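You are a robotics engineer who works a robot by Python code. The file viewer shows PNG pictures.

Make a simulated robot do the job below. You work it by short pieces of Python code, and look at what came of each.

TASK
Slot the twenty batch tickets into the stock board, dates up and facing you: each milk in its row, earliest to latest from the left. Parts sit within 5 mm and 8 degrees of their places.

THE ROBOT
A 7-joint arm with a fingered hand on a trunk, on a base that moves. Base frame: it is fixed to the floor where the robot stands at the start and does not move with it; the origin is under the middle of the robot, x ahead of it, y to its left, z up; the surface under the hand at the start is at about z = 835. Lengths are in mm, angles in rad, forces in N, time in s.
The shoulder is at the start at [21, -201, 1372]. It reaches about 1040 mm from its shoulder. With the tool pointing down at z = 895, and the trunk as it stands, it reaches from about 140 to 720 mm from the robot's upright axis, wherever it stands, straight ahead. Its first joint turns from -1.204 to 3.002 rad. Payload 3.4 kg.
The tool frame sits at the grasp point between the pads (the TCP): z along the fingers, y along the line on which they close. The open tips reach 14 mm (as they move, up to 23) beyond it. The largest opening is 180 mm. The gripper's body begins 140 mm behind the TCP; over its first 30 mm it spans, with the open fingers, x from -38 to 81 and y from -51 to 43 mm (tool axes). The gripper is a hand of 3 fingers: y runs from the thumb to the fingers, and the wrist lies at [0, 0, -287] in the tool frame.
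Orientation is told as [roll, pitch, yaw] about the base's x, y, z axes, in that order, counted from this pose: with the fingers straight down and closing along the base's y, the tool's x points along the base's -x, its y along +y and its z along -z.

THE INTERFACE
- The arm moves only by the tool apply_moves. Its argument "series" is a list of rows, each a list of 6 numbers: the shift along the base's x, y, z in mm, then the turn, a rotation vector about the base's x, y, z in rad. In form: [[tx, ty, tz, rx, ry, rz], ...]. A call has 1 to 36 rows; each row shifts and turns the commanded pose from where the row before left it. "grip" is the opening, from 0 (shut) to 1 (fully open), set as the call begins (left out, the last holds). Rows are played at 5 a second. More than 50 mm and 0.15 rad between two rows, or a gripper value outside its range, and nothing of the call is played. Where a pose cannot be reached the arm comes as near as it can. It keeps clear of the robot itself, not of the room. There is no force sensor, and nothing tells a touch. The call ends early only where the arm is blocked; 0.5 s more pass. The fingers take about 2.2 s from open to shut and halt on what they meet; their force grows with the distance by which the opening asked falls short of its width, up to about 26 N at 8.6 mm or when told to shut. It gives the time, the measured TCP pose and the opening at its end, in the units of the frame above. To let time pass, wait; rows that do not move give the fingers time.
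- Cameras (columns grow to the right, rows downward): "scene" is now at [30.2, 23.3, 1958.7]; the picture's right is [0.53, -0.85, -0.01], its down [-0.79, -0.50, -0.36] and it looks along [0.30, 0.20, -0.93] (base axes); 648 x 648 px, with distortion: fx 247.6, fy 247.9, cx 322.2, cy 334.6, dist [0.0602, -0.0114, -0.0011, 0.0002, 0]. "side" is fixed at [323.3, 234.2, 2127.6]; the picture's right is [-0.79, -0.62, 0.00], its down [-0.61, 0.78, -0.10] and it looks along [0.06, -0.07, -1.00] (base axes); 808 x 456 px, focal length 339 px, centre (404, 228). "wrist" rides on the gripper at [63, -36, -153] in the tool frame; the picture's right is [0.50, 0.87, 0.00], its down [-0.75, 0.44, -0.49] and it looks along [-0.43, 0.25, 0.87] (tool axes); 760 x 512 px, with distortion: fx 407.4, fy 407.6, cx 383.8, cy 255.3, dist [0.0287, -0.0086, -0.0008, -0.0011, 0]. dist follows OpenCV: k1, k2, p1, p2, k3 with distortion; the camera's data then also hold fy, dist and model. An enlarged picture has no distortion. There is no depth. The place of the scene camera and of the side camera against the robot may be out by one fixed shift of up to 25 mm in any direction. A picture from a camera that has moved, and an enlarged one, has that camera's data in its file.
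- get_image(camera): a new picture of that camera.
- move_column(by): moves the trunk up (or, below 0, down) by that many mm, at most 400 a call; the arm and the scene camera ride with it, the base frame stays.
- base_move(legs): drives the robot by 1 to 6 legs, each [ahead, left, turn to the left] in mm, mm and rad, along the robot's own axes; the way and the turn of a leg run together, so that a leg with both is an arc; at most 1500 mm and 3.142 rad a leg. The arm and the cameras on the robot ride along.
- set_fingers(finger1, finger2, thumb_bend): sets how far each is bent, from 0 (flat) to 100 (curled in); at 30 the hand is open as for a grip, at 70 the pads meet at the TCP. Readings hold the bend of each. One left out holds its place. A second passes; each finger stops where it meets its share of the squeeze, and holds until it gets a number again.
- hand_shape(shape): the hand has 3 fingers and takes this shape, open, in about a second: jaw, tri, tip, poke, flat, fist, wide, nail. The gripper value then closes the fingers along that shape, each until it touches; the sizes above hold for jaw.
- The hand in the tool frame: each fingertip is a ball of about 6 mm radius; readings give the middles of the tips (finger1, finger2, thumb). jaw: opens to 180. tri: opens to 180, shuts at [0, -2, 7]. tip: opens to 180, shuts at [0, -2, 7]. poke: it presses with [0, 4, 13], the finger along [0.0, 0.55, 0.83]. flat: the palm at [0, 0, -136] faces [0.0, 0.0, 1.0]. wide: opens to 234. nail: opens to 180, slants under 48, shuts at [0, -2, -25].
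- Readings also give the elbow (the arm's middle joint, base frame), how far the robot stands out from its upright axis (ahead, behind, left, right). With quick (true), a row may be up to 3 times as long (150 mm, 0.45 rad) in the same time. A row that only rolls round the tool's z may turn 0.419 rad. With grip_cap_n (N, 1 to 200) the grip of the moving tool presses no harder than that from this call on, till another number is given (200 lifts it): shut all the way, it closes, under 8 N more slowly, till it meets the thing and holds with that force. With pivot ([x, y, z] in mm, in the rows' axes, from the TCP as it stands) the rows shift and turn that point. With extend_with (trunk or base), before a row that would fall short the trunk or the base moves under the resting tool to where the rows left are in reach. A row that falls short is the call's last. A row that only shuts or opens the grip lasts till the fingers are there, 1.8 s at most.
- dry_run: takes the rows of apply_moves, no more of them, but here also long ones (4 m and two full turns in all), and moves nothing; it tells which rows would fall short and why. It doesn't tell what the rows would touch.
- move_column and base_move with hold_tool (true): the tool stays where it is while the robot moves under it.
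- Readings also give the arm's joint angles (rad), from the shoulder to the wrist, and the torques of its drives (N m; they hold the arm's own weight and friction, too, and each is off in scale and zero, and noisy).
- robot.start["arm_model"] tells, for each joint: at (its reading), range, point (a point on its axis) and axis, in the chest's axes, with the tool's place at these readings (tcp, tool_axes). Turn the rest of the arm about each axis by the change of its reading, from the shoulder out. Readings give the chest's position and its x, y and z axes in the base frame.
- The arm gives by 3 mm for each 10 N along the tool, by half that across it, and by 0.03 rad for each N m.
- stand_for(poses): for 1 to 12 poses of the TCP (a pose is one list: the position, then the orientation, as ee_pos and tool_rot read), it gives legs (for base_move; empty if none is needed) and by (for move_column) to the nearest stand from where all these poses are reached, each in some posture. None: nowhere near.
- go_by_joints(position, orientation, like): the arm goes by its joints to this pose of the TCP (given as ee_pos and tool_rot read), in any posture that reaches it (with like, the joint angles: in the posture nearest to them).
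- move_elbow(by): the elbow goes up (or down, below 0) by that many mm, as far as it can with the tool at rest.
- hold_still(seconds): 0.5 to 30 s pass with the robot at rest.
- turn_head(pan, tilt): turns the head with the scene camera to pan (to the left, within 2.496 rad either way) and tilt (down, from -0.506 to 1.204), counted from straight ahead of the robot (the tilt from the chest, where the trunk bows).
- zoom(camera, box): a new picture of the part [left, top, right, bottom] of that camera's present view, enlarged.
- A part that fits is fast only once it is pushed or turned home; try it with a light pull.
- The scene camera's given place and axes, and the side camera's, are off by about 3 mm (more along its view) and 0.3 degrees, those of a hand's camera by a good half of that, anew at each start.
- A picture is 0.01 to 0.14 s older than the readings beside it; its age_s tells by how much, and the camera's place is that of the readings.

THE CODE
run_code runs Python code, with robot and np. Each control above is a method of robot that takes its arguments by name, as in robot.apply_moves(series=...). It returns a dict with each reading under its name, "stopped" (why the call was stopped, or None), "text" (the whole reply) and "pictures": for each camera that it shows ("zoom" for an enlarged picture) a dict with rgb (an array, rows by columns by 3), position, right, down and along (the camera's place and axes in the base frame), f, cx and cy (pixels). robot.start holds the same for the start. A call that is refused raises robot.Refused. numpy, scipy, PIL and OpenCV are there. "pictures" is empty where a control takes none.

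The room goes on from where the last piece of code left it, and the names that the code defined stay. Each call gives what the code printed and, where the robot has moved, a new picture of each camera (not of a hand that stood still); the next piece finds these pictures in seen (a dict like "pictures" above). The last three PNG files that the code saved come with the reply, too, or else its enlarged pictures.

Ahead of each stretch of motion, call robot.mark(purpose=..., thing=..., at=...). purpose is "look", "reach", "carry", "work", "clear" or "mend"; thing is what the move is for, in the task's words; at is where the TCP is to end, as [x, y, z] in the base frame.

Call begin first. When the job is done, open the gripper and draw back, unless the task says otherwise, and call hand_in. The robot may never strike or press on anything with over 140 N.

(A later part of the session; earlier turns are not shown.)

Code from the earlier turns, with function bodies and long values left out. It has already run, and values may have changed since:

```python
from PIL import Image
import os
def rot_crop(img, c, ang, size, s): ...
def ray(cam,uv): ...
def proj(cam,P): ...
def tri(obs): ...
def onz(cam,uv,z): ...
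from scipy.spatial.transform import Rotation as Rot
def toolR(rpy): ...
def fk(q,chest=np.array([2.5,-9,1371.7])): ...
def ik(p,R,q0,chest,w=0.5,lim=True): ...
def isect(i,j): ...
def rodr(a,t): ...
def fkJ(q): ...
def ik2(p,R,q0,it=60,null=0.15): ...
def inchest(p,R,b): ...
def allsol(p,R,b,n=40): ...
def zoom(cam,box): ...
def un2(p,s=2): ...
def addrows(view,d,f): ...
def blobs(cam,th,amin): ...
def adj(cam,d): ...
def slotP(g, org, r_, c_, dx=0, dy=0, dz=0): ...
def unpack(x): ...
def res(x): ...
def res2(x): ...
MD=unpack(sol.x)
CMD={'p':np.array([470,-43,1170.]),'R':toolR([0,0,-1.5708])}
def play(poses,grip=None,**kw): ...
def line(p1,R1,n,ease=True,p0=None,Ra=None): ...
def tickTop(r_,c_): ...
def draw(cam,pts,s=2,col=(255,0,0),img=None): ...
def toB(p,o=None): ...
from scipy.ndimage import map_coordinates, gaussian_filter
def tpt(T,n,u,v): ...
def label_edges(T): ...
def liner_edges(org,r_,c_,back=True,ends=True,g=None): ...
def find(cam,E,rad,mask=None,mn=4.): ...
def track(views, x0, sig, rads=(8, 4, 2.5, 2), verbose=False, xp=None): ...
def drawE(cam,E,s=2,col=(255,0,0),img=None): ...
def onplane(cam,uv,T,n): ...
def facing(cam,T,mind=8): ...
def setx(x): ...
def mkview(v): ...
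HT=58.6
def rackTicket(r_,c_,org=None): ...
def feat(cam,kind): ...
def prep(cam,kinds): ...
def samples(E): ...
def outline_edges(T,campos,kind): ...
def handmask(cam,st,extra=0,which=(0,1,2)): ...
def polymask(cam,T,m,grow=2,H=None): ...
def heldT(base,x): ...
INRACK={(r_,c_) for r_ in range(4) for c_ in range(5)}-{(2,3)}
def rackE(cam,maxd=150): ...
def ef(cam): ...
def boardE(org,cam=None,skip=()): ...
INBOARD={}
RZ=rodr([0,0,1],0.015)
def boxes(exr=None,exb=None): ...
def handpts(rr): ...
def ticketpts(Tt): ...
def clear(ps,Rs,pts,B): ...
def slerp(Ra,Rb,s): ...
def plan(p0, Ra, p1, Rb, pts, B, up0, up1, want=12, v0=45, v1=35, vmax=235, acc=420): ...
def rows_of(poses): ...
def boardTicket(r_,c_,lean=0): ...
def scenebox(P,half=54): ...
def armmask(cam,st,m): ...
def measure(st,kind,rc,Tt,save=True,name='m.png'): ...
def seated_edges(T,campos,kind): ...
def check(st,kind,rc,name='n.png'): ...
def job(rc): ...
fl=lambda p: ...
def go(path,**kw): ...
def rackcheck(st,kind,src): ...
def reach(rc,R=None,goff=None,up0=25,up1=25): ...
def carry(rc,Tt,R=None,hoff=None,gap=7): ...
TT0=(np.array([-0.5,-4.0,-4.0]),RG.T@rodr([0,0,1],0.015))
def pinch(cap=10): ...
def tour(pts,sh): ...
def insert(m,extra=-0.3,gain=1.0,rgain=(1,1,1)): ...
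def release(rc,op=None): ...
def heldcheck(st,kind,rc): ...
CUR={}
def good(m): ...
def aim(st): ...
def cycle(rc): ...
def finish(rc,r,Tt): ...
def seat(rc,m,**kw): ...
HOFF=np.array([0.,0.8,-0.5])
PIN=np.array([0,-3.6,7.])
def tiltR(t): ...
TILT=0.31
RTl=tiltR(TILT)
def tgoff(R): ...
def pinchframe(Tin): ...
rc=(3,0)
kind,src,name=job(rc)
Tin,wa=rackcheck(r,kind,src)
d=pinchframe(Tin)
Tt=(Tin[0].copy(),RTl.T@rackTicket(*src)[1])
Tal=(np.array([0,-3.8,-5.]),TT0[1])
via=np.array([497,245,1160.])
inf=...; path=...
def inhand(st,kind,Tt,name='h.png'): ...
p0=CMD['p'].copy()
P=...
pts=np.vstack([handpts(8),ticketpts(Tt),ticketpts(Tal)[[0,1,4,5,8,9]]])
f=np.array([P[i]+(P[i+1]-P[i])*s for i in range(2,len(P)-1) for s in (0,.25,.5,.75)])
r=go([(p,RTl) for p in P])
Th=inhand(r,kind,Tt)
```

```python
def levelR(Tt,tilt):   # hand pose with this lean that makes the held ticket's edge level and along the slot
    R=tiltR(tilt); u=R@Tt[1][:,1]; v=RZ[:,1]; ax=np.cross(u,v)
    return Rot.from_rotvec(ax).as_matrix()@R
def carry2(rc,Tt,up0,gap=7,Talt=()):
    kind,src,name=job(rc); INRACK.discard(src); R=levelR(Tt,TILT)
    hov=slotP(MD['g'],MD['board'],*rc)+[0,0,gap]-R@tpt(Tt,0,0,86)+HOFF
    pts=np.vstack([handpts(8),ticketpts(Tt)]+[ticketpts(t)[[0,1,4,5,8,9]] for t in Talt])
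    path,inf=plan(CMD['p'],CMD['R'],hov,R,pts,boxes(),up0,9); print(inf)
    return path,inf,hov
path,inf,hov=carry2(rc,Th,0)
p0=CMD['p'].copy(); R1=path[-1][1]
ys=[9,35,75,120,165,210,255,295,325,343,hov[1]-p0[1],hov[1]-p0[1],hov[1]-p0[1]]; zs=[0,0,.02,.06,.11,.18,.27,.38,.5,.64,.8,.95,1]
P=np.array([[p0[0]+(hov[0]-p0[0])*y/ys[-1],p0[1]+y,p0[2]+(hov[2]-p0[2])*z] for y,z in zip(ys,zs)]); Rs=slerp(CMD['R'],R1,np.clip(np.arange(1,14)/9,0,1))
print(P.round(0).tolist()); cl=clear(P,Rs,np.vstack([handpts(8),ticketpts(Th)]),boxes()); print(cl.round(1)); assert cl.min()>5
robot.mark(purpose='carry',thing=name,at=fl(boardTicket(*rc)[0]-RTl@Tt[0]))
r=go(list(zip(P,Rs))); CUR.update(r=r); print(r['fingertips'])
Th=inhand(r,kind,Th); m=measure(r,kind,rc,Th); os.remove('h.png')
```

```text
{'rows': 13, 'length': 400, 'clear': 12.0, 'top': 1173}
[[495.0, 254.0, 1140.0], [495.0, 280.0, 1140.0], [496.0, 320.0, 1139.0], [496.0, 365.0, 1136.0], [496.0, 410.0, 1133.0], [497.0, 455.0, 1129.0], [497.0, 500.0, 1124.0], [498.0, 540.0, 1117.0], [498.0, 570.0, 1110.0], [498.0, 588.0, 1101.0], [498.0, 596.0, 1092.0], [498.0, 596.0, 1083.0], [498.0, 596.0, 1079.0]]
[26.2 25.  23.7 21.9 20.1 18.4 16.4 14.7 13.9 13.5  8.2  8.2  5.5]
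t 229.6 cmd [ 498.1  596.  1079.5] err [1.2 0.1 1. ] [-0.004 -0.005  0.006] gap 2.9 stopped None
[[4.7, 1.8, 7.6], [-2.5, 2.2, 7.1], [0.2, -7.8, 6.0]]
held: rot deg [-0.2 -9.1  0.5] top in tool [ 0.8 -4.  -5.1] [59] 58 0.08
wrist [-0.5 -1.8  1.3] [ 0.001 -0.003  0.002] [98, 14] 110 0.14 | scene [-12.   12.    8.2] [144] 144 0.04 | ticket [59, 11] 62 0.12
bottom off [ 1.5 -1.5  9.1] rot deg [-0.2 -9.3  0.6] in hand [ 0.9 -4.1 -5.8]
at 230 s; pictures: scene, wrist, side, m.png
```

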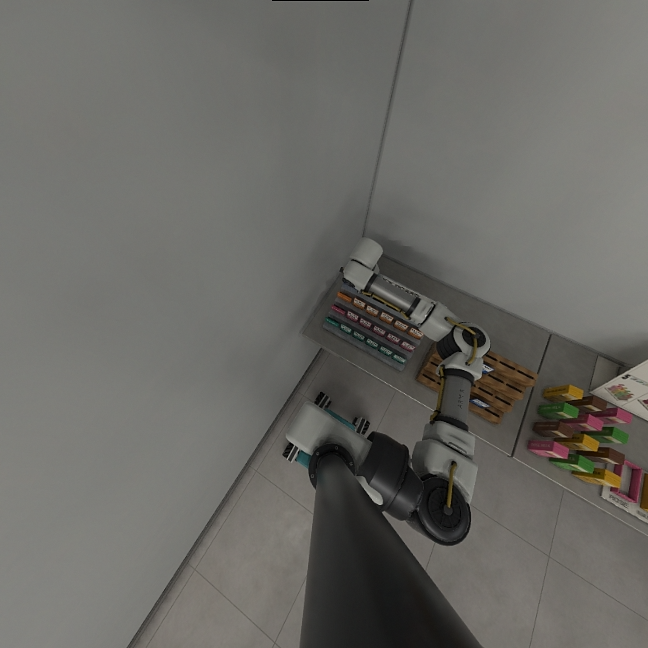

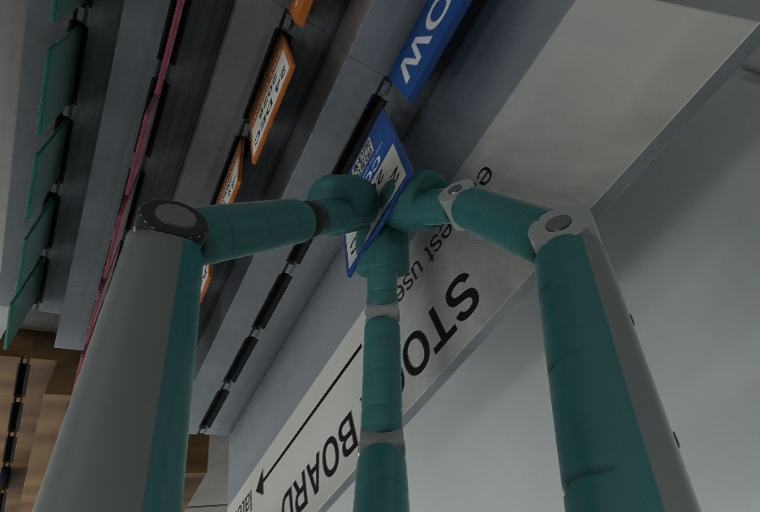

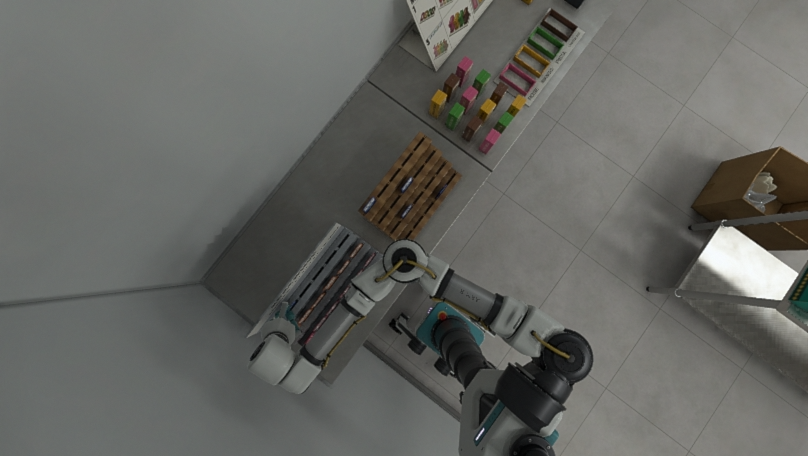

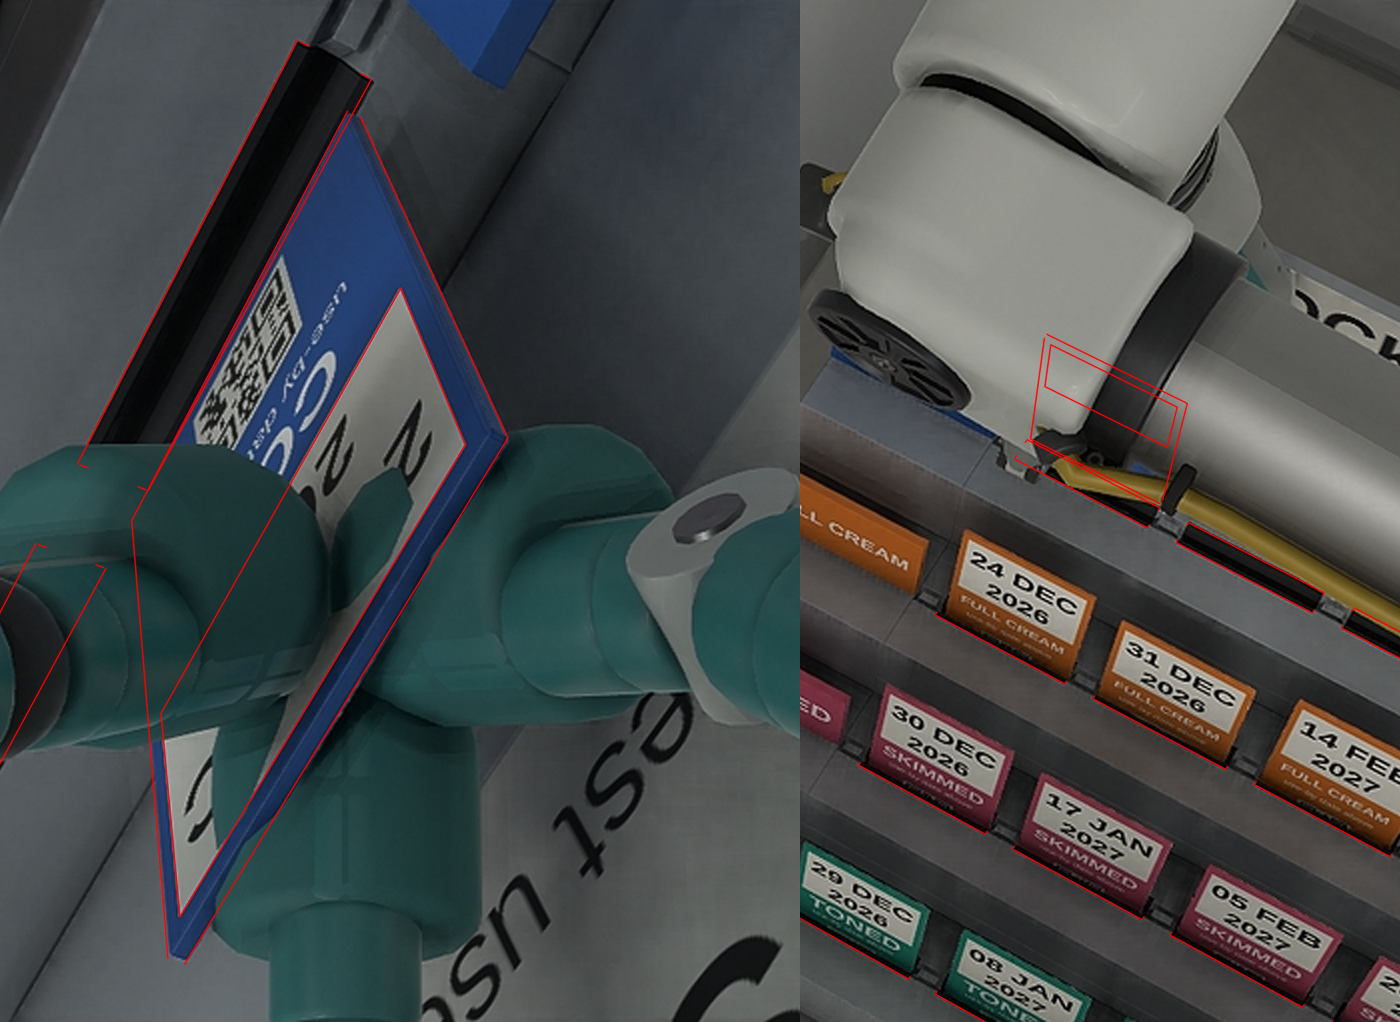

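```python
def insert2(m,extra=-0.3,thf=-0.022):
    RB=rodr([0,0,1],MD['board'][3]); p0,Ra=CMD['p'].copy(),CMD['R'].copy()
    u=m['T'][1][:,1]; dR=Rot.from_rotvec(np.cross(u,RB[:,1])).as_matrix()
    bot=p0+(tpt(m['T'],0,0,86)-m['T'][0])+Ra@m['Tin'][0]
    p1=bot-RB@np.r_[m['off'][:2],0]+dR@(p0-bot); R1=dR@Ra
    up=RB.T@dR@m['T'][1][:,2]; th0=np.arctan2(up[0],up[2]); h=m['off'][2]
    L=86-(m['Tin'][0]-PIN)@m['Tin'][1][:,2]; D=86-HT+extra
    zb=[.8*h,.45*h,.5,-3,-5.5,-8,-11,-16,-22,-D+1,-D]; fs=[.6,1,1,1,1,1,1,1,1,1,1]; gs=[0,0,0,0,.3,.62,.88,1,1,1,1]; out=[]
    for z,f,g_ in zip(zb,fs,gs):
        th=th0+(thf-th0)*g_
        out.append((p0+(p1-p0)*f+[0,0,z-h]+RB@np.array([L*(np.sin(th)-np.sin(th0)),0,L*(np.cos(th)-np.cos(th0))]),slerp(Ra,R1,[f])[0]))
    cl=clear(np.array([o[0] for o in out]),np.array([o[1] for o in out]),handpts(7),boxes()); print('L',round(L,1),'th0',round(np.degrees(th0),1),'hand clear',cl.min().round(1)); assert cl.min()>2
    return play(out)
r=insert2(m); CUR.update(r=r); print(r['fingertips'])
k=check(r,kind,rc,name='n.png')
```

```text
L 73.5 th0 -9.3 hand clear 4.8
t 232.0 cmd [ 506.8  597.2 1044.2] err [ 1.  -0.5  0.5] [-0.01  -0.003  0.006] gap 2.9 stopped None
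[[4.7, 1.8, 7.6], [-2.5, 2.2, 7.1], [0.2, -7.8, 6.0]]
seated: top off [-0.8 -1.7 -1.3] rot deg [ 0.5 -1.   0.1] [36] 33 0.09 | cam [64, 16] 74
at 232 s; pictures: scene, wrist, side, n.png
```

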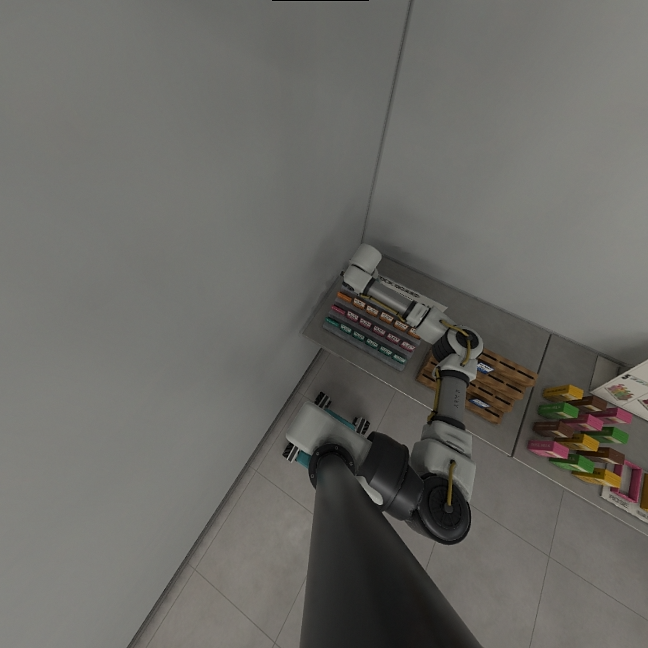

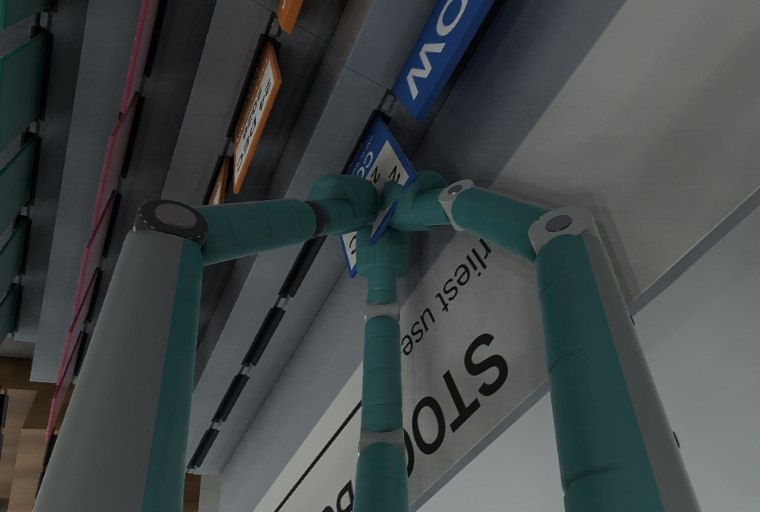

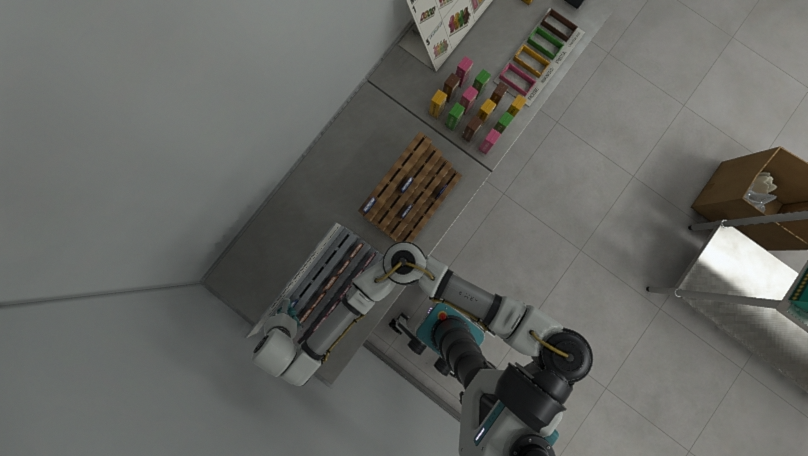

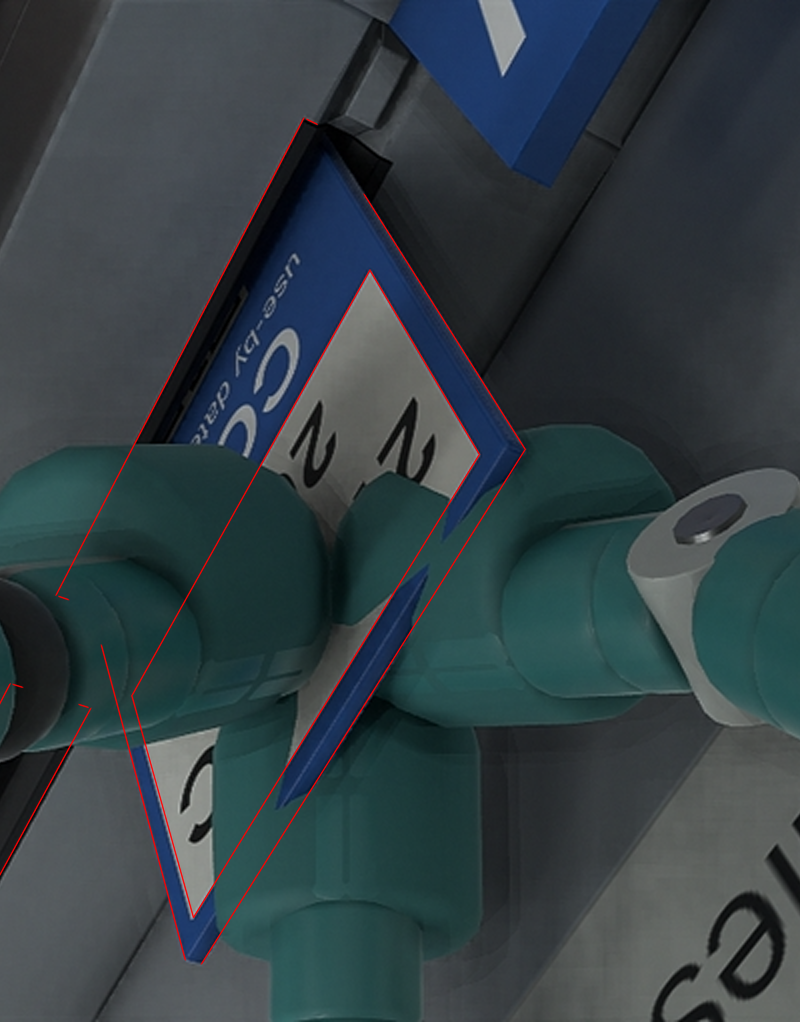

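```python
OPEN=0.115
r,k=release(rc); CUR.update(r=r); print(r['fingertips']); assert np.abs(k['off']).max()<3.2 and k['it']['inl']>35
os.replace('n.png','n_prev.png')
THH=Th
def reach2(rc):
    kind,src,name=job(rc); gp=rackTicket(*src)[0]+tgoff(RTl)+[0.3,0.5,0.5]
    path,inf=plan(CMD['p'],CMD['R'],gp,RTl,handpts(16),boxes(),27,27); print(name,inf); assert inf['clear']>1.5
    robot.mark(purpose='reach',thing=name,at=fl(gp))
    return go(path)
def cowA(rc):
    kind,src,name=job(rc); CUR.clear(); CUR.update(rc=rc)
    r=reach2(rc); Tin,wa=rackcheck(r,kind,src); CUR.update(r=r,Tin=Tin); d=pinchframe(Tin); print('top from pinch',d.round(1))
    assert abs(d[0])<3.5 and abs(d[1])<4 and 7<d[2]<16
    r=pinch(); CUR.update(r=r)
    Rk=RTl.T@RZ@rodr([0,1,0],np.radians(-9)); Tt=(PIN+[d[1]*.5+.4,-2.2,0]+Rk[:,2]*(d[2]+.3),Rk); CUR.update(Tt=Tt)
    Ralt=RTl.T@RZ@rodr([0,1,0],np.radians(-2)); Rb=RTl.T@RZ@rodr([0,1,0],np.radians(-14))
    path,inf,hov=carry2(rc,Tt,36,gap=7,Talt=[(PIN+Ralt[:,2]*d[2],Ralt),(PIN+Rb[:,2]*d[2],Rb)]); assert inf['clear']>4
    robot.mark(purpose='carry',thing=name,at=fl(boardTicket(*rc)[0]+tgoff(RTl)))
    r=go(path); CUR.update(r=r)
    Th=inhand(r,kind,Tt); os.remove('h.png'); m=measure(r,kind,rc,Th); CUR.update(m=m,Th=Th)
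    return m
rc=(3,1); m=cowA(rc)
```

```text
t 233.4 cmd [ 506.8  597.2 1044.2] err [ 0.9 -0.8  0.5] [-0.01  -0.003  0.006] gap 20.9 stopped None
seated: top off [-3.4 -0.9  2.1] rot deg [ 1.3 -0.5  0.8] [39] 33 0.19 | cam [73, 18] 84
[[13.4, 7.5, 6.7], [-15.2, 7.7, 7.2], [0.8, -17.4, 6.7]]
Traceback (most recent call last):
  File "code52", line 3, in <module>
    r,k=release(rc); CUR.update(r=r); print(r['fingertips']); assert np.abs(k['off']).max()<3.2 and k['it']['inl']>35
                                                                     ^^^^^^^^^^^^^^^^^^^^^^^^^^^^^^^^^^^^^^^^^^^^^^^^
AssertionError
at 233 s; pictures: scene, wrist, side, n.png
```

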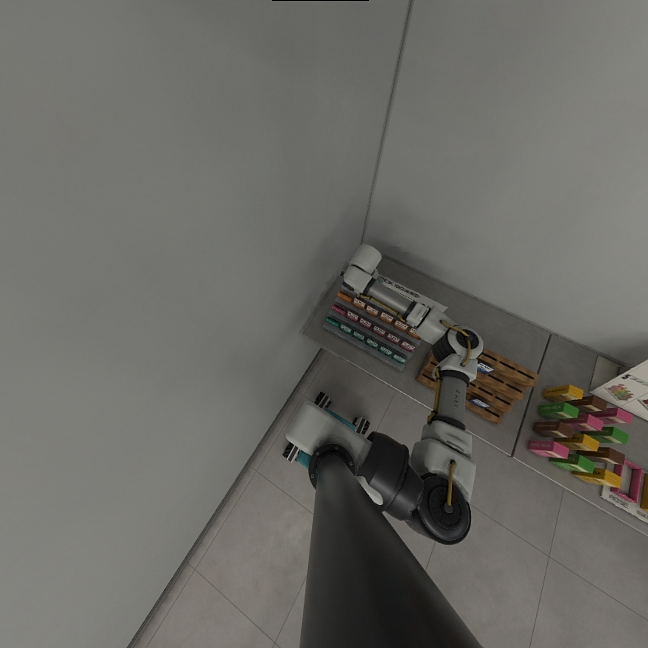

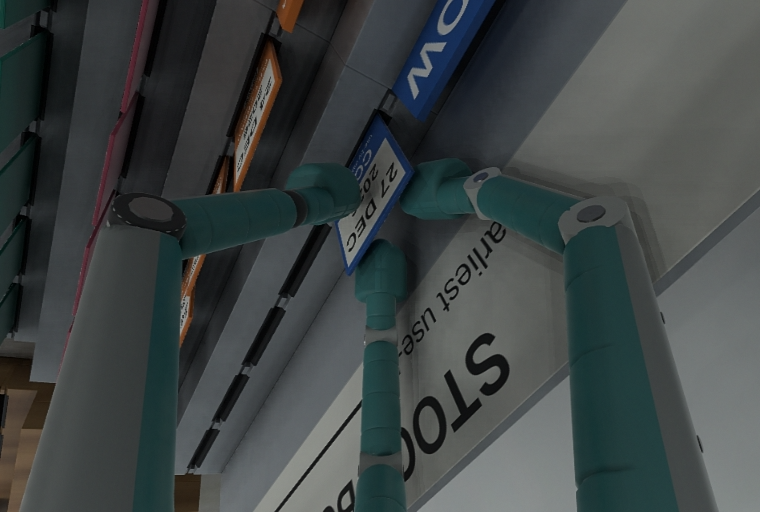

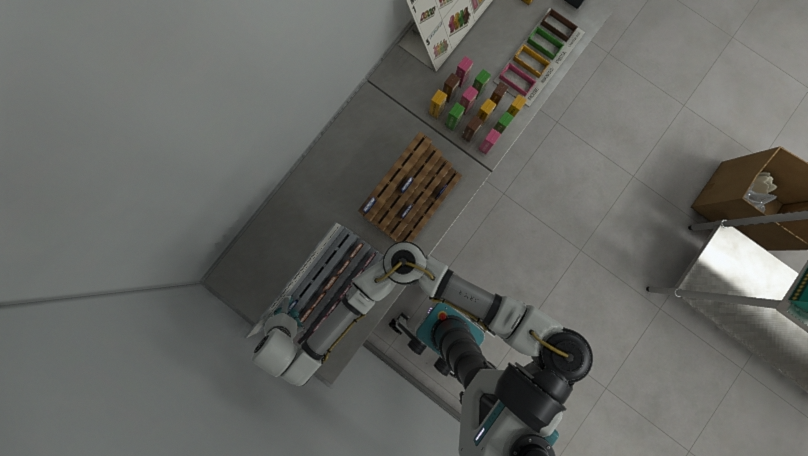

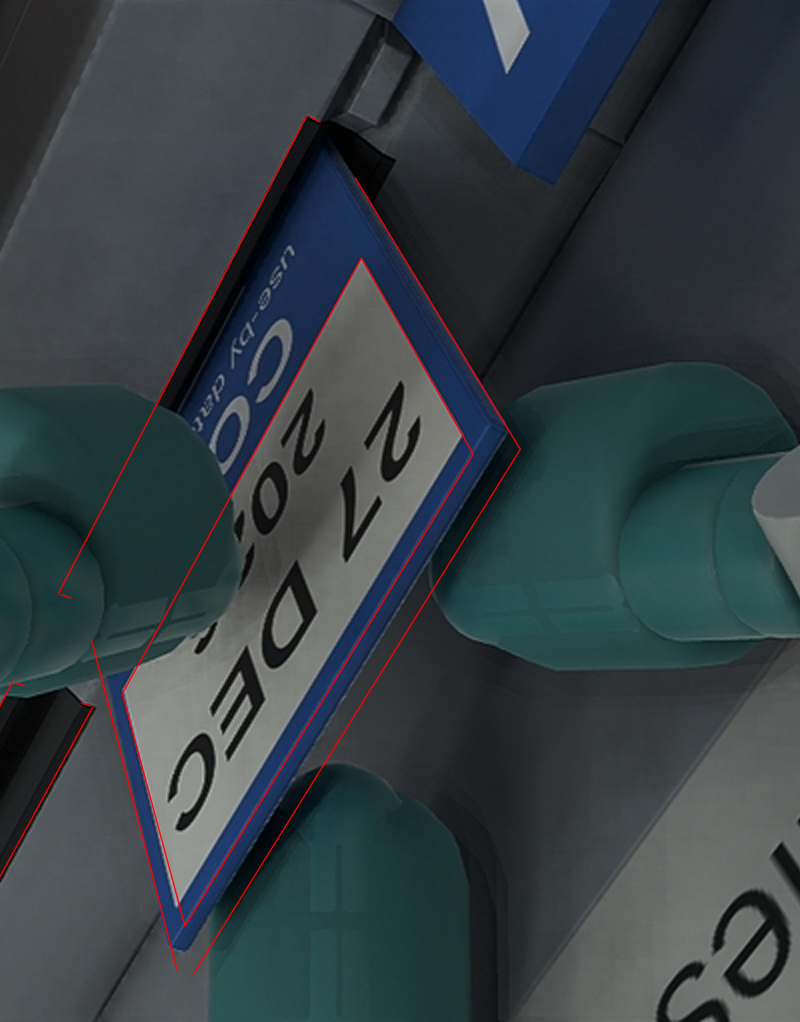

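```python
def check(st,kind,rc,name='n.png'):
    wa=prep(zoom('wrist',[60,0,760,512]),('dark',)); w=prep(zoom('wrist',[270,85,540,290]),('white','dark',kind)); T0=boardTicket(*rc)
    def occl(cam,m):
        m=polymask(cam,T0,m,2,H=HT-9)
        for k,v in INBOARD.items(): m=polymask(cam,v['T'],m,1,H=HT-9)
        return m
    sk=set(INBOARD)|{rc}; Ew=boardE(MD['board'],w,skip=sk); Ea=boardE(MD['board'],wa,skip=sk)
    va=(lambda x:adj(wa,x),lambda x:Ea,occl(wa,handmask(wa,st,1.5))); vw=(lambda x:adj(w,x),lambda x:Ew,occl(w,handmask(w,st,1.5))); sgw=[2]*3+[.004]*3
    xw,iw,_=track([va],np.zeros(6),sgw,rads=(7,4,2)); xw,iw,_=track([va,vw],xw,sgw,rads=(3,2),xp=np.zeros(6)); wc=adj(w,xw)
    best=None; mk=handmask(w,st,which=(2,))
    for ln in (-.036,-.018,0,.018,.036):
      for dy in (-1,0.7):
        T1=boardTicket(*rc,ln); T1=(T1[0]+[0,dy,-.5],T1[1]); ef=lambda x: seated_edges(heldT(T1,x),wc['position'],kind)
        xt,it,F=track([(lambda x:wc,ef,mk)],np.zeros(6),[1.5,1.5,2,.01,.02,.01],rads=(9,4,2))
        if best is None or it['inl']>best[1]['inl']: best=(heldT(T1,xt),it)
    T,it=best; RB=rodr([0,0,1],MD['board'][3]); off=RB.T@(T[0]-T0[0]); rv=Rot.from_matrix(T[1]@RB.T).as_rotvec()
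    print('seated: top off',off.round(1),'rot deg',np.degrees(rv).round(1),it['n'],it['inl'],it['med'],'| cam',iw['n'],iw['inl'])
    Image.fromarray(drawE(wc,Ew+seated_edges(T,wc['position'],kind))[:,300:1100]).save(name)
    return dict(T=T,off=off,rv=rv,it=it)
k=check(r,kind,rc); INBOARD[rc]=dict(T=k['T'],kind=kind)
def reach2(rc):
    kind,src,name=job(rc); gp=rackTicket(*src)[0]+tgoff(RTl)+[0.3,0.5,0.5]
    path,inf=plan(CMD['p'],CMD['R'],gp,RTl,handpts(16),boxes(),27,27); print(name,inf); assert inf['clear']>1.5
    robot.mark(purpose='reach',thing=name,at=fl(gp))
    return go(path)
def cowA(rc):
    kind,src,name=job(rc); CUR.clear(); CUR.update(rc=rc)
    r=reach2(rc); Tin,wa=rackcheck(r,kind,src); CUR.update(r=r,Tin=Tin); d=pinchframe(Tin); print('top from pinch',d.round(1))
    assert abs(d[0])<3.5 and abs(d[1])<4 and 7<d[2]<16
    r=pinch(); CUR.update(r=r)
    return cowB(rc,d)
def cowB(rc,d):
    kind,src,name=job(rc)
    Rk=RTl.T@RZ@rodr([0,1,0],np.radians(-9)); Tt=(PIN+[d[1]*.5+.4,-2.2,0]+Rk[:,2]*(d[2]+.3),Rk); CUR.update(Tt=Tt)
    Ralt=RTl.T@RZ@rodr([0,1,0],np.radians(-2)); Rb=RTl.T@RZ@rodr([0,1,0],np.radians(-13))
    path,inf,hov=carry2(rc,Tt,36,gap=7,Talt=[(PIN+Ralt[:,2]*d[2],Ralt),(PIN+Rb[:,2]*d[2],Rb)]); assert inf['clear']>4
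    robot.mark(purpose='carry',thing=name,at=fl(boardTicket(*rc)[0]+tgoff(RTl)))
    r=go(path); CUR.update(r=r)
    Th=inhand(r,kind,Tt); os.remove('h.png'); m=measure(r,kind,rc,Th); CUR.update(m=m,Th=Th)
    return m
```

```text
seated: top off [-3.  -1.1 -1.5] rot deg [ 0.1 -2.4  0.1] [53] 49 0.07 | cam [73, 18] 84
at 233 s; pictures: n.png
```

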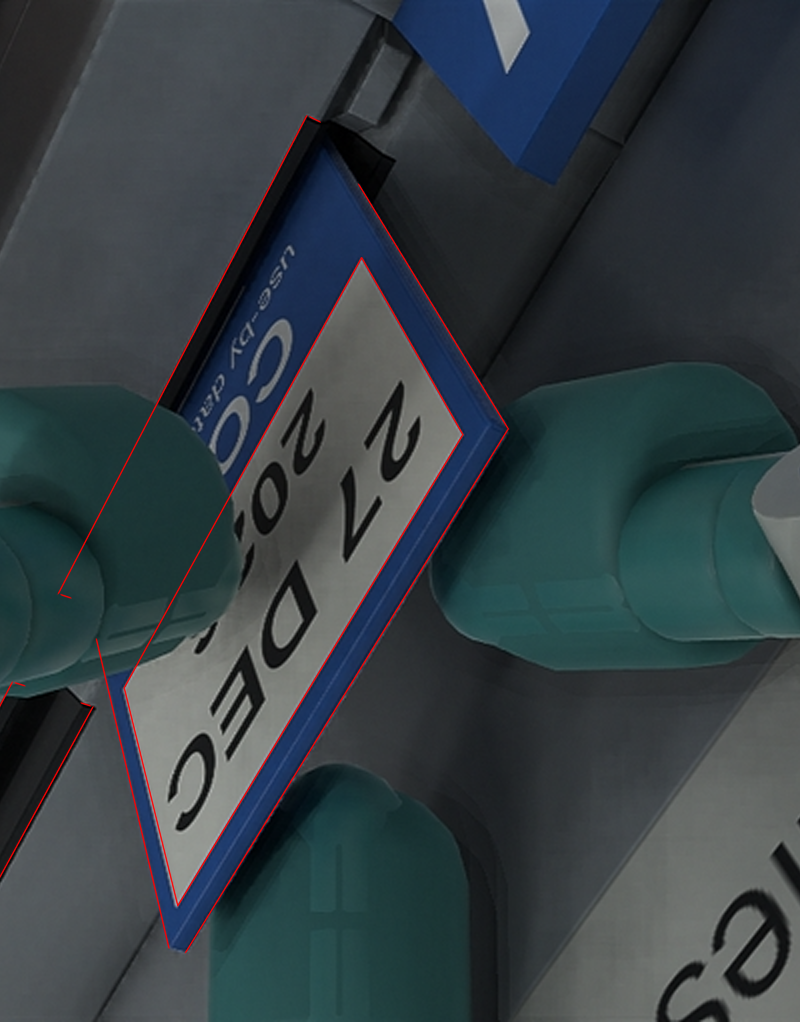

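```python
rc=(3,1); m=cowA(rc)
```

```text
batch ticket COW 04 JAN 2027 {'rows': 17, 'length': 514, 'clear': 2.1, 'top': 1126}
t 237.3 cmd [ 516.   178.8 1047. ] err [ 0.3 -0.6 -2.3] [-0.003 -0.003  0.007] gap 21.5 stopped None
at rack: ticket top in tool [ 0.3 -1.  -5.7] [111] 97 0.29
top from pinch [-1.4  0.2 12.9]
t 238.7 cmd [ 516.   178.8 1047. ] err [ 0.2 -1.1 -1.5] [-0.003 -0.003  0.007] gap 2.2 stopped None
[[3.5, 2.7, 6.8], [-4.0, 3.2, 6.7], [-0.1, -8.2, 7.0]]
{'rows': 15, 'length': 434, 'clear': 14.2, 'top': 1133}
t 242.2 cmd [ 499.1  529.1 1079.1] err [ 1. -0. -1.] [-0.003 -0.004  0.001] gap 2.4 stopped None
held: rot deg [ -1.8 -12.3  -0.9] top in tool [ 1. -2.  4.] [48] 38 0.24
wrist [-1.  -0.6 -1.2] [-0.004 -0.002  0.   ] [79, 24] 93 0.17 | scene [-11.9  12.1   8.2] [150] 150 0.05 | ticket [48, 0] 37 0.28
bottom off [ 9.9 -3.3 -3.3] rot deg [ -2.  -12.4  -0.9] in hand [ 1.  -2.   3.9]
at 242 s; pictures: scene, wrist, side, m.png
```

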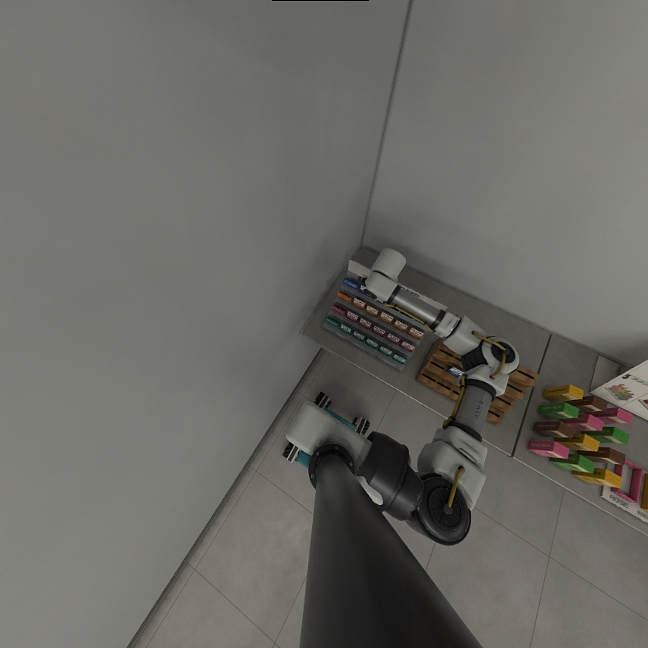

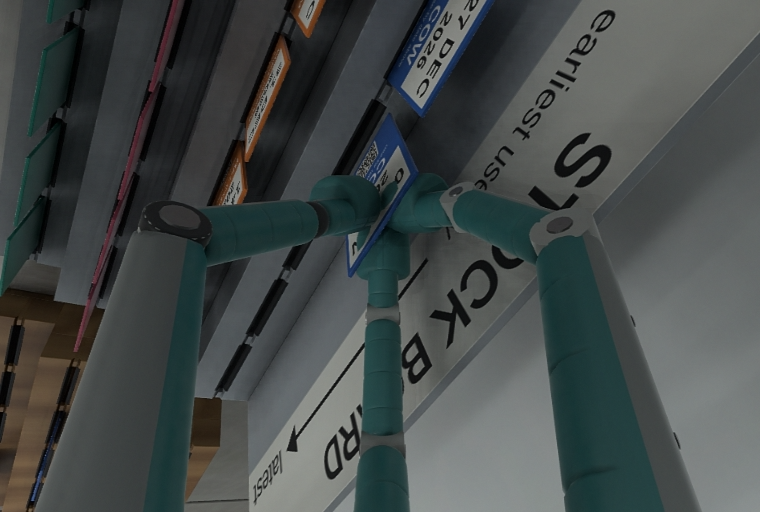

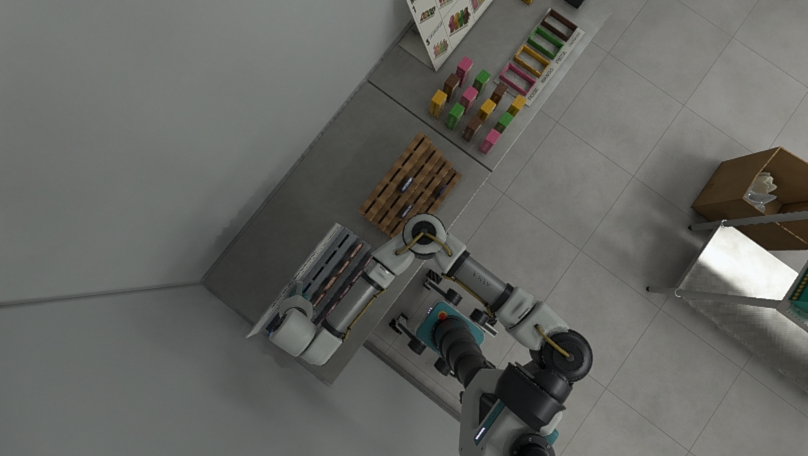

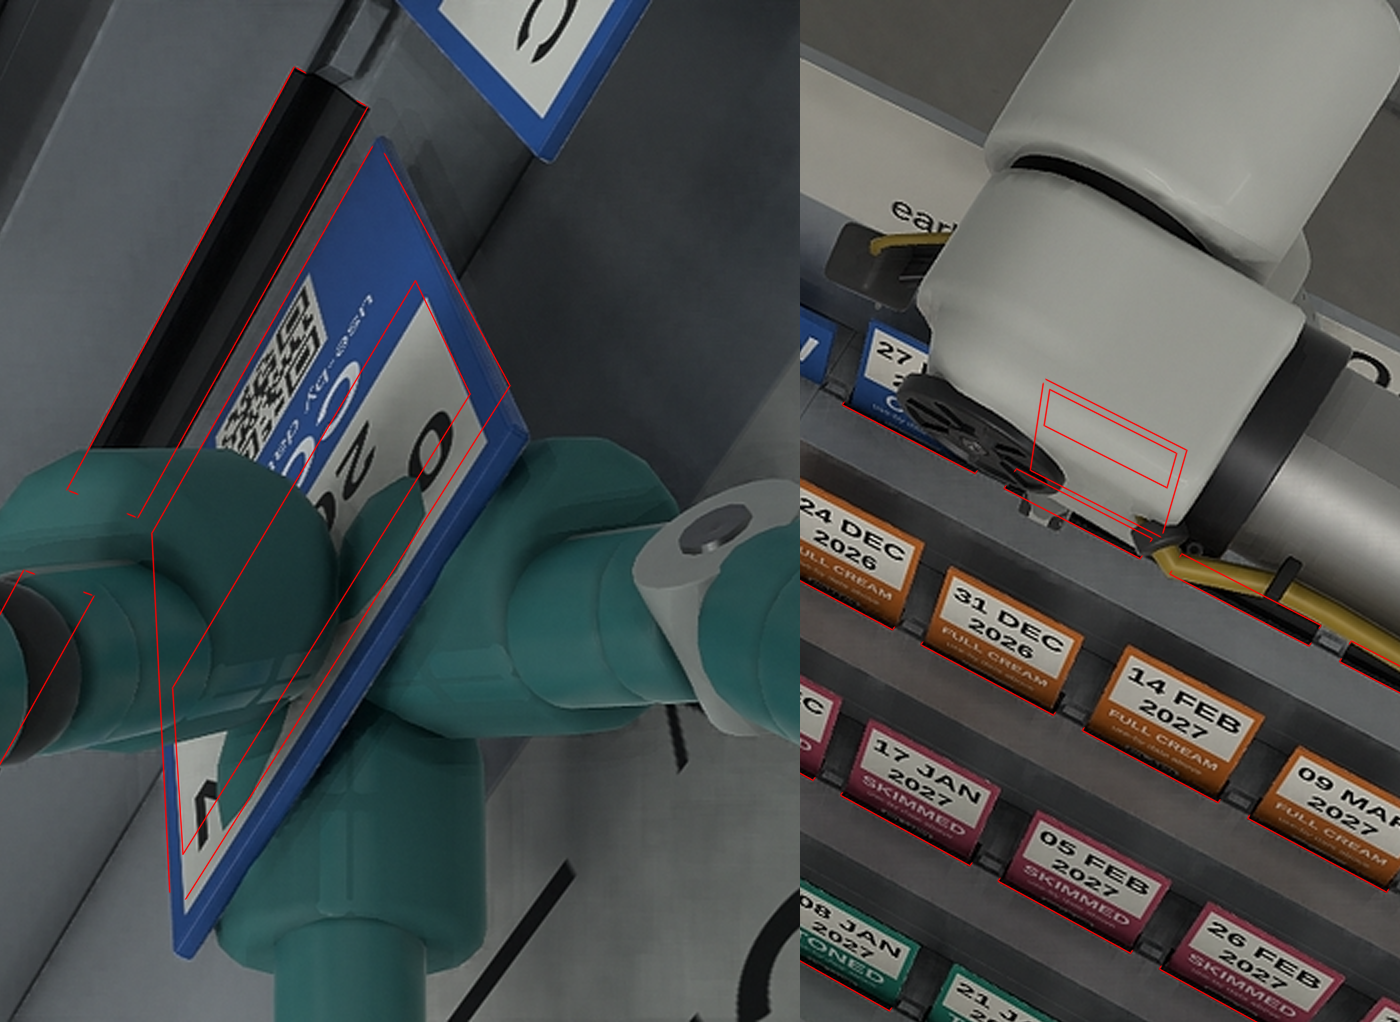

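```python
def inhand(st,kind,Tt,name='h.png'):
    w=prep(zoom('wrist',[250,60,540,290]),('white',kind)); Rt=toolR(st['tool_rot']); mw=handmask(w,st,which=(2,))
    piv=np.array(st['ee_pos'])+Rt@PIN; T0=(np.array(st['ee_pos'])+Rt@Tt[0],Rt@Tt[1]); C=[]
    for a in np.arange(.12,-.2,-.02):
      for dx in (-3,-2,-1,0,1,2,3,4):
        for dy in (-2,0,2):
          Q=rodr([0,1,0],a); T1=(piv+Q@(T0[0]-piv)+[dx,dy,0],Q@T0[1]); E=outline_edges(T1,w['position'],kind)+label_edges(T1)
          P,D,Cc,K=samples(E); u=proj(w,P); d=proj(w,P+D)-u; d/=np.linalg.norm(d,axis=1)[:,None]; nn=np.stack([-d[:,1],d[:,0]],1); nn*=np.sign(((proj(w,Cc)-u)*nn).sum(1))[:,None]
          ok=mw[np.clip(u[:,1].astype(int),0,mw.shape[0]-1),np.clip(u[:,0].astype(int),0,mw.shape[1]-1)]==0; sc=0
          for kk in ('white',kind):
              i=ok&(np.array(K)==kk); f=feat(w,kk); g=lambda o: map_coordinates(f,(u[i]+o*nn[i]).T[::-1],order=1,mode='nearest'); sc+=np.clip(g(3)-g(-3),0,25).sum()
          C.append((sc,T1))
    C.sort(key=lambda c:-c[0]); best=None
    for sc,T1 in C[:8]:
        ef=lambda x: outline_edges(heldT(T1,x),w['position'],kind)+label_edges(heldT(T1,x))
        xt,it,F=track([(lambda x:w,ef,mw)],np.zeros(6),[2,2,2,.04,.04,.04],rads=(7,4,2.5,2))
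        if best is None or it['inl']>best[1]['inl']: best=(heldT(T1,xt),it)
    T,it=best; print('held: rot deg',np.degrees(Rot.from_matrix(T[1]@RZ.T).as_rotvec()).round(1),'top in tool',(Rt.T@(T[0]-st['ee_pos'])).round(1),it['n'],it['inl'],it['med'])
    Image.fromarray(drawE(w,outline_edges(T,w['position'],kind)+label_edges(T),s=1.5)).save(name)
    return (Rt.T@(T[0]-st['ee_pos']),Rt.T@T[1])
r=CUR['r']; kind='COW'; Th=inhand(r,kind,CUR['Tt']); os.remove('h.png'); m=measure(r,kind,rc,Th)
```

```text
held: rot deg [  0.3 -10.9  -0.2] top in tool [ 1.1 -1.  -6.7] [64] 64 0.08
wrist [-1.1 -0.7 -1. ] [-0.003 -0.002  0.   ] [79, 19] 93 0.14 | scene [-11.9  12.1   8.2] [150] 150 0.04 | ticket [66, 1] 53 0.22
bottom off [ 5.9 -1.5  5.9] rot deg [ -0.9 -10.9  -0.5] in hand [ 1.  -0.8 -5.7]
at 242 s; pictures: m.png
```

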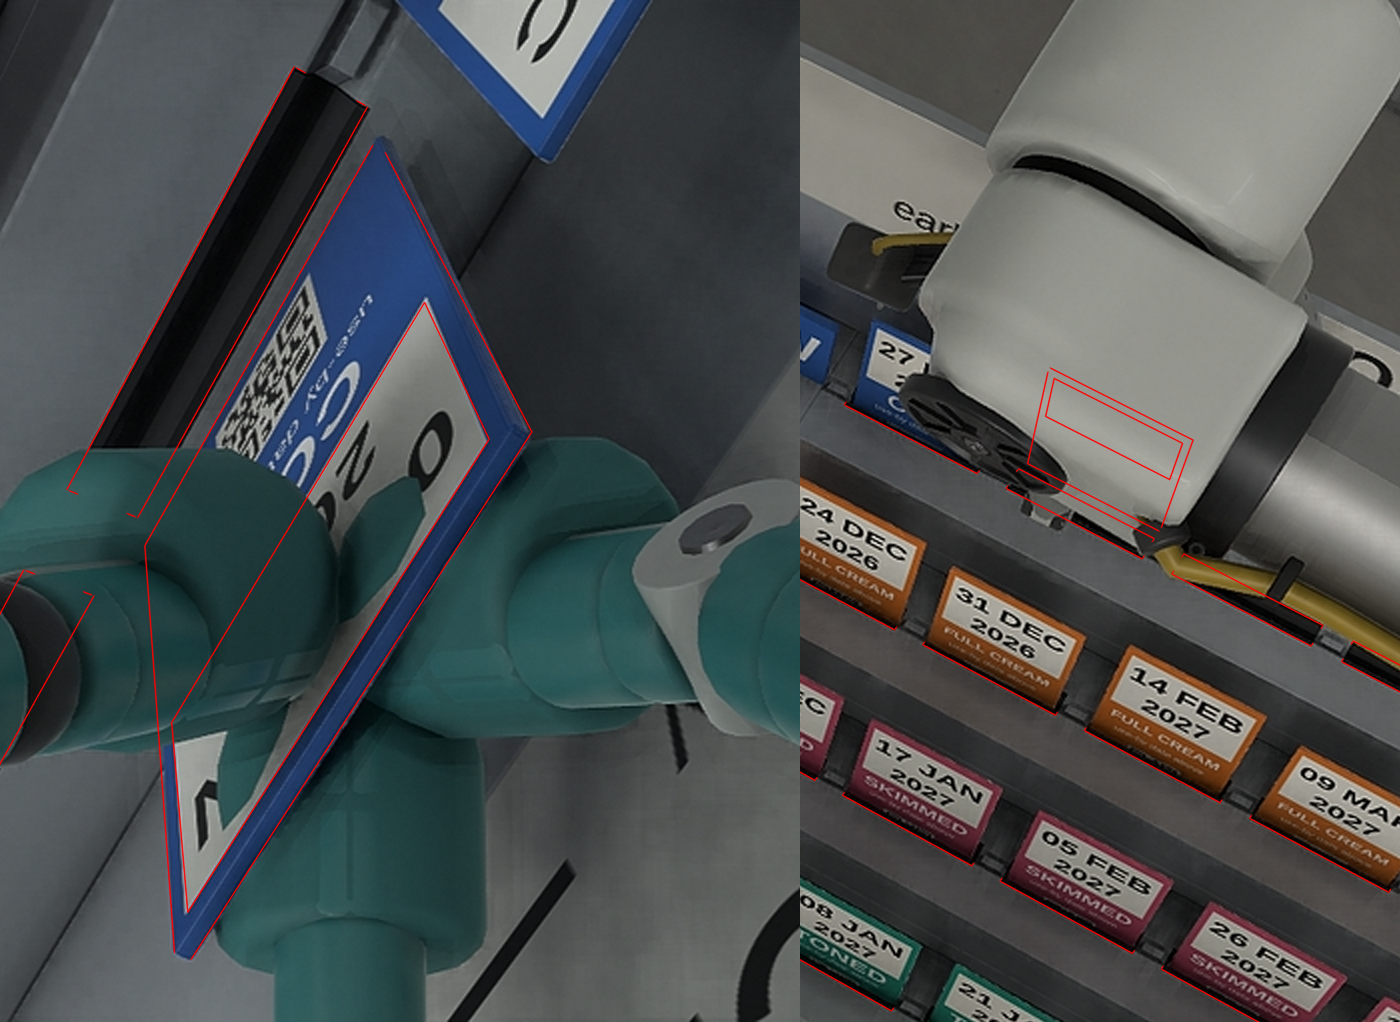

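```python
def measure2(st,kind,rc,Tt,name='m.png'):
    wa=prep(zoom('wrist',[0,0,760,512]),('dark','white')); w=prep(zoom('wrist',[270,70,540,290]),('white','dark',kind))
    sl=slotP(MD['g'],MD['board'],*rc); Rt=toolR(st['tool_rot']); T0=(np.array(st['ee_pos'])+Rt@Tt[0],Rt@Tt[1])
    def occl(cam,m):
        m=polymask(cam,T0,m,3)
        for k,v in INBOARD.items(): m=polymask(cam,v['T'],m,1,H=HT-9)
        return m
    Ew=boardE(MD['board'],w,skip=INBOARD); Ea=boardE(MD['board'],wa,skip=INBOARD)
    Ew=[e[:4]+(e[4]*2,) for e in Ew]
    va=(lambda x:adj(wa,x),lambda x:Ea,occl(wa,handmask(wa,st,1.5))); vw=(lambda x:adj(w,x),lambda x:Ew,occl(w,handmask(w,st,1.5))); sgw=[2]*3+[.004]*3
    xw,iw,_=track([va],np.zeros(6),sgw,rads=(7,4,2)); xw,iw,_=track([va,vw],xw,sgw,rads=(5,3,2),xp=np.zeros(6)); wc=adj(w,xw)
    Rw=Rot.from_rotvec(xw[3:]).as_matrix(); T1=(wc['position']+Rw@(T0[0]-w['position']),Rw@T0[1])
    ef=lambda x: outline_edges(heldT(T1,x),wc['position'],kind)+label_edges(heldT(T1,x))
    xt,it,F=track([(lambda x:wc,ef,handmask(w,st,which=(2,)))],np.zeros(6),[1,1,1,.02,.02,.02],rads=(2.5,2))
    T=heldT(T1,xt); RB=rodr([0,0,1],MD['board'][3]); off=RB.T@(tpt(T,0,0,86)-sl); rv=Rot.from_matrix(T[1]@RB.T).as_rotvec()
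    Tin=(Rt.T@(w['position']+Rw.T@(T[0]-wc['position'])-st['ee_pos']),Rt.T@Rw.T@T[1])
    print('wrist',xw[:3].round(1),xw[3:].round(3),iw['n'],iw['inl'],iw['med'],iw['sd'][:3].round(1),'| ticket',it['n'],it['inl'],it['med'])
    print('bottom off',off.round(1),'rot deg',np.degrees(rv).round(1),'in hand',Tin[0].round(1))
    Image.fromarray(drawE(wc,Ew+ef(xt))[:,350:1050]).save(name)
    return dict(T=T,off=off,rv=rv,Tin=Tin,it=it,iw=iw)
m=measure2(r,kind,rc,Th)
```

```text
wrist [-1.4 -1.  -0.7] [-0.001 -0.002  0.001] [76, 54] 115 0.16 [0.4 0.4 0.3] | ticket [65] 64 0.1
bottom off [5.4 0.3 7.1] rot deg [  0.2 -11.1  -0.1] in hand [ 1.1 -1.1 -6.8]
at 242 s; pictures: m.png
```

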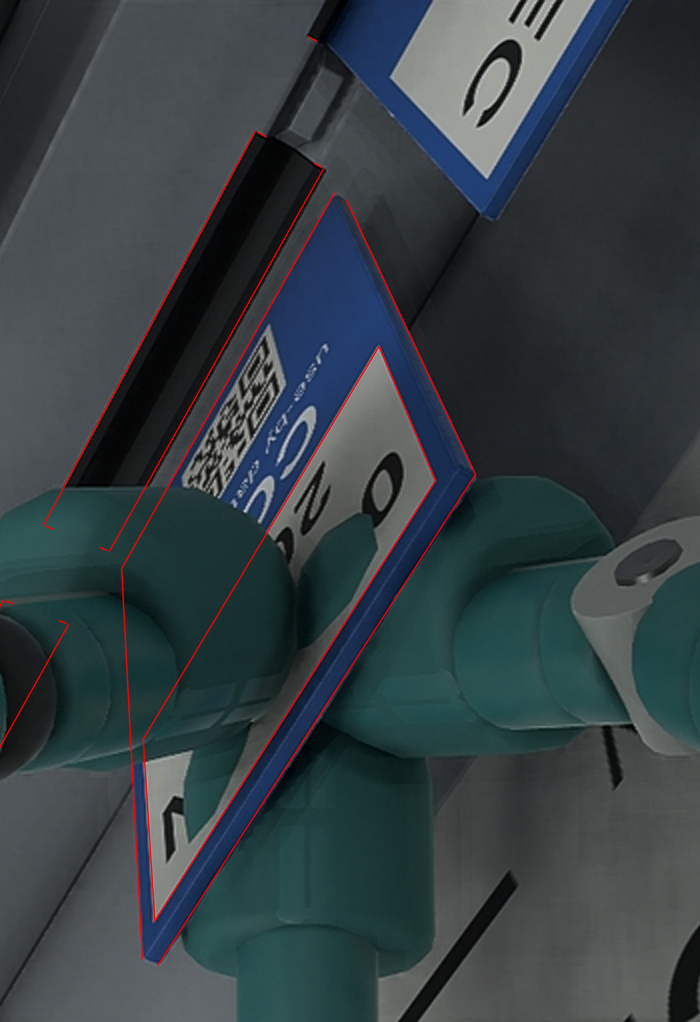

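```python
def insert2(m,extra=-0.3,thf=-0.015):
    RB=rodr([0,0,1],MD['board'][3]); p0,Ra=CMD['p'].copy(),CMD['R'].copy()
    u=m['T'][1][:,1]; dR=Rot.from_rotvec(np.cross(u,RB[:,1])).as_matrix()
    bot=p0+(tpt(m['T'],0,0,86)-m['T'][0])+Ra@m['Tin'][0]
    p1=bot-RB@np.r_[m['off'][:2],0]+dR@(p0-bot); R1=dR@Ra
    up=RB.T@dR@m['T'][1][:,2]; th0=np.arctan2(up[0],up[2]); h=m['off'][2]
    L=86-(m['Tin'][0]-PIN)@m['Tin'][1][:,2]; D=86-HT+extra
    zb=[.8*h,.45*h,.5,-3,-5.5,-8,-11,-16,-22,-D+1,-D]; fs=[.6,1,1,1,1,1,1,1,1,1,1]; gs=[0,0,0,0.05,.35,.66,.9,1,1,1,1]; out=[]
    if np.linalg.norm(m['off'][:2])>2.5: zb=[.9*h,.7*h,.4*h]+zb[2:]; fs=[.5,1,1]+fs[2:]; gs=[0]+gs
    for z,f,g_ in zip(zb,fs,gs):
        th=th0+(thf-th0)*g_
        out.append((p0+(p1-p0)*f+[0,0,z-h]+RB@np.array([L*(np.sin(th)-np.sin(th0)),0,L*(np.cos(th)-np.cos(th0))]),slerp(Ra,R1,[f])[0]))
    cl=clear(np.array([o[0] for o in out]),np.array([o[1] for o in out]),handpts(7),boxes()); print('L',round(L,1),'th0',round(np.degrees(th0),1),'hand clear',cl.min().round(1)); assert cl.min()>2
    return play(out)
def cowC(rc,m):
    kind,src,name=job(rc); it=m['it']
    assert it['inl']>=0.9*sum(it['n']) and it['inl']>=50 and it['med']<0.2 and m['iw']['inl']>=40
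    assert np.abs(m['off'][:2]).max()<8 and 3<m['off'][2]<13 and abs(m['rv'][0])<.06 and abs(m['rv'][2])<.06
    r=insert2(m); CUR.update(r=r)
    assert r['stopped'] is None and np.linalg.norm(np.array(r['ee_pos'])-CMD['p'])<4
    k=check(r,kind,rc); assert np.abs(k['off']).max()<4 and k['it']['inl']>22
    r,k=release(rc); CUR.update(r=r); assert np.abs(k['off']).max()<3.5 and k['it']['inl']>35
os.remove('m.png'); cowC(rc,m)
```

```text
L 72.0 th0 -11.1 hand clear 6.8
t 245.1 cmd [ 506.5  529.  1046.2] err [ 0.  -0.9  0.4] [-0.003 -0.004 -0.   ] gap 2.4 stopped None
seated: top off [-1.2 -0.2  1.6] rot deg [-0.  -1.3 -0.1] [38] 33 0.1 | cam [71, 16] 82
t 246.0 cmd [ 506.5  529.  1046.2] err [ 0.1 -1.   0.4] [-0.004 -0.005  0.002] gap 20.4 stopped None
seated: top off [-2.1 -0.6 -1.7] rot deg [ 0.1 -1.7 -0.1] [52] 48 0.07 | cam [80, 19] 93
at 246 s; pictures: scene, wrist, side, n.png
```

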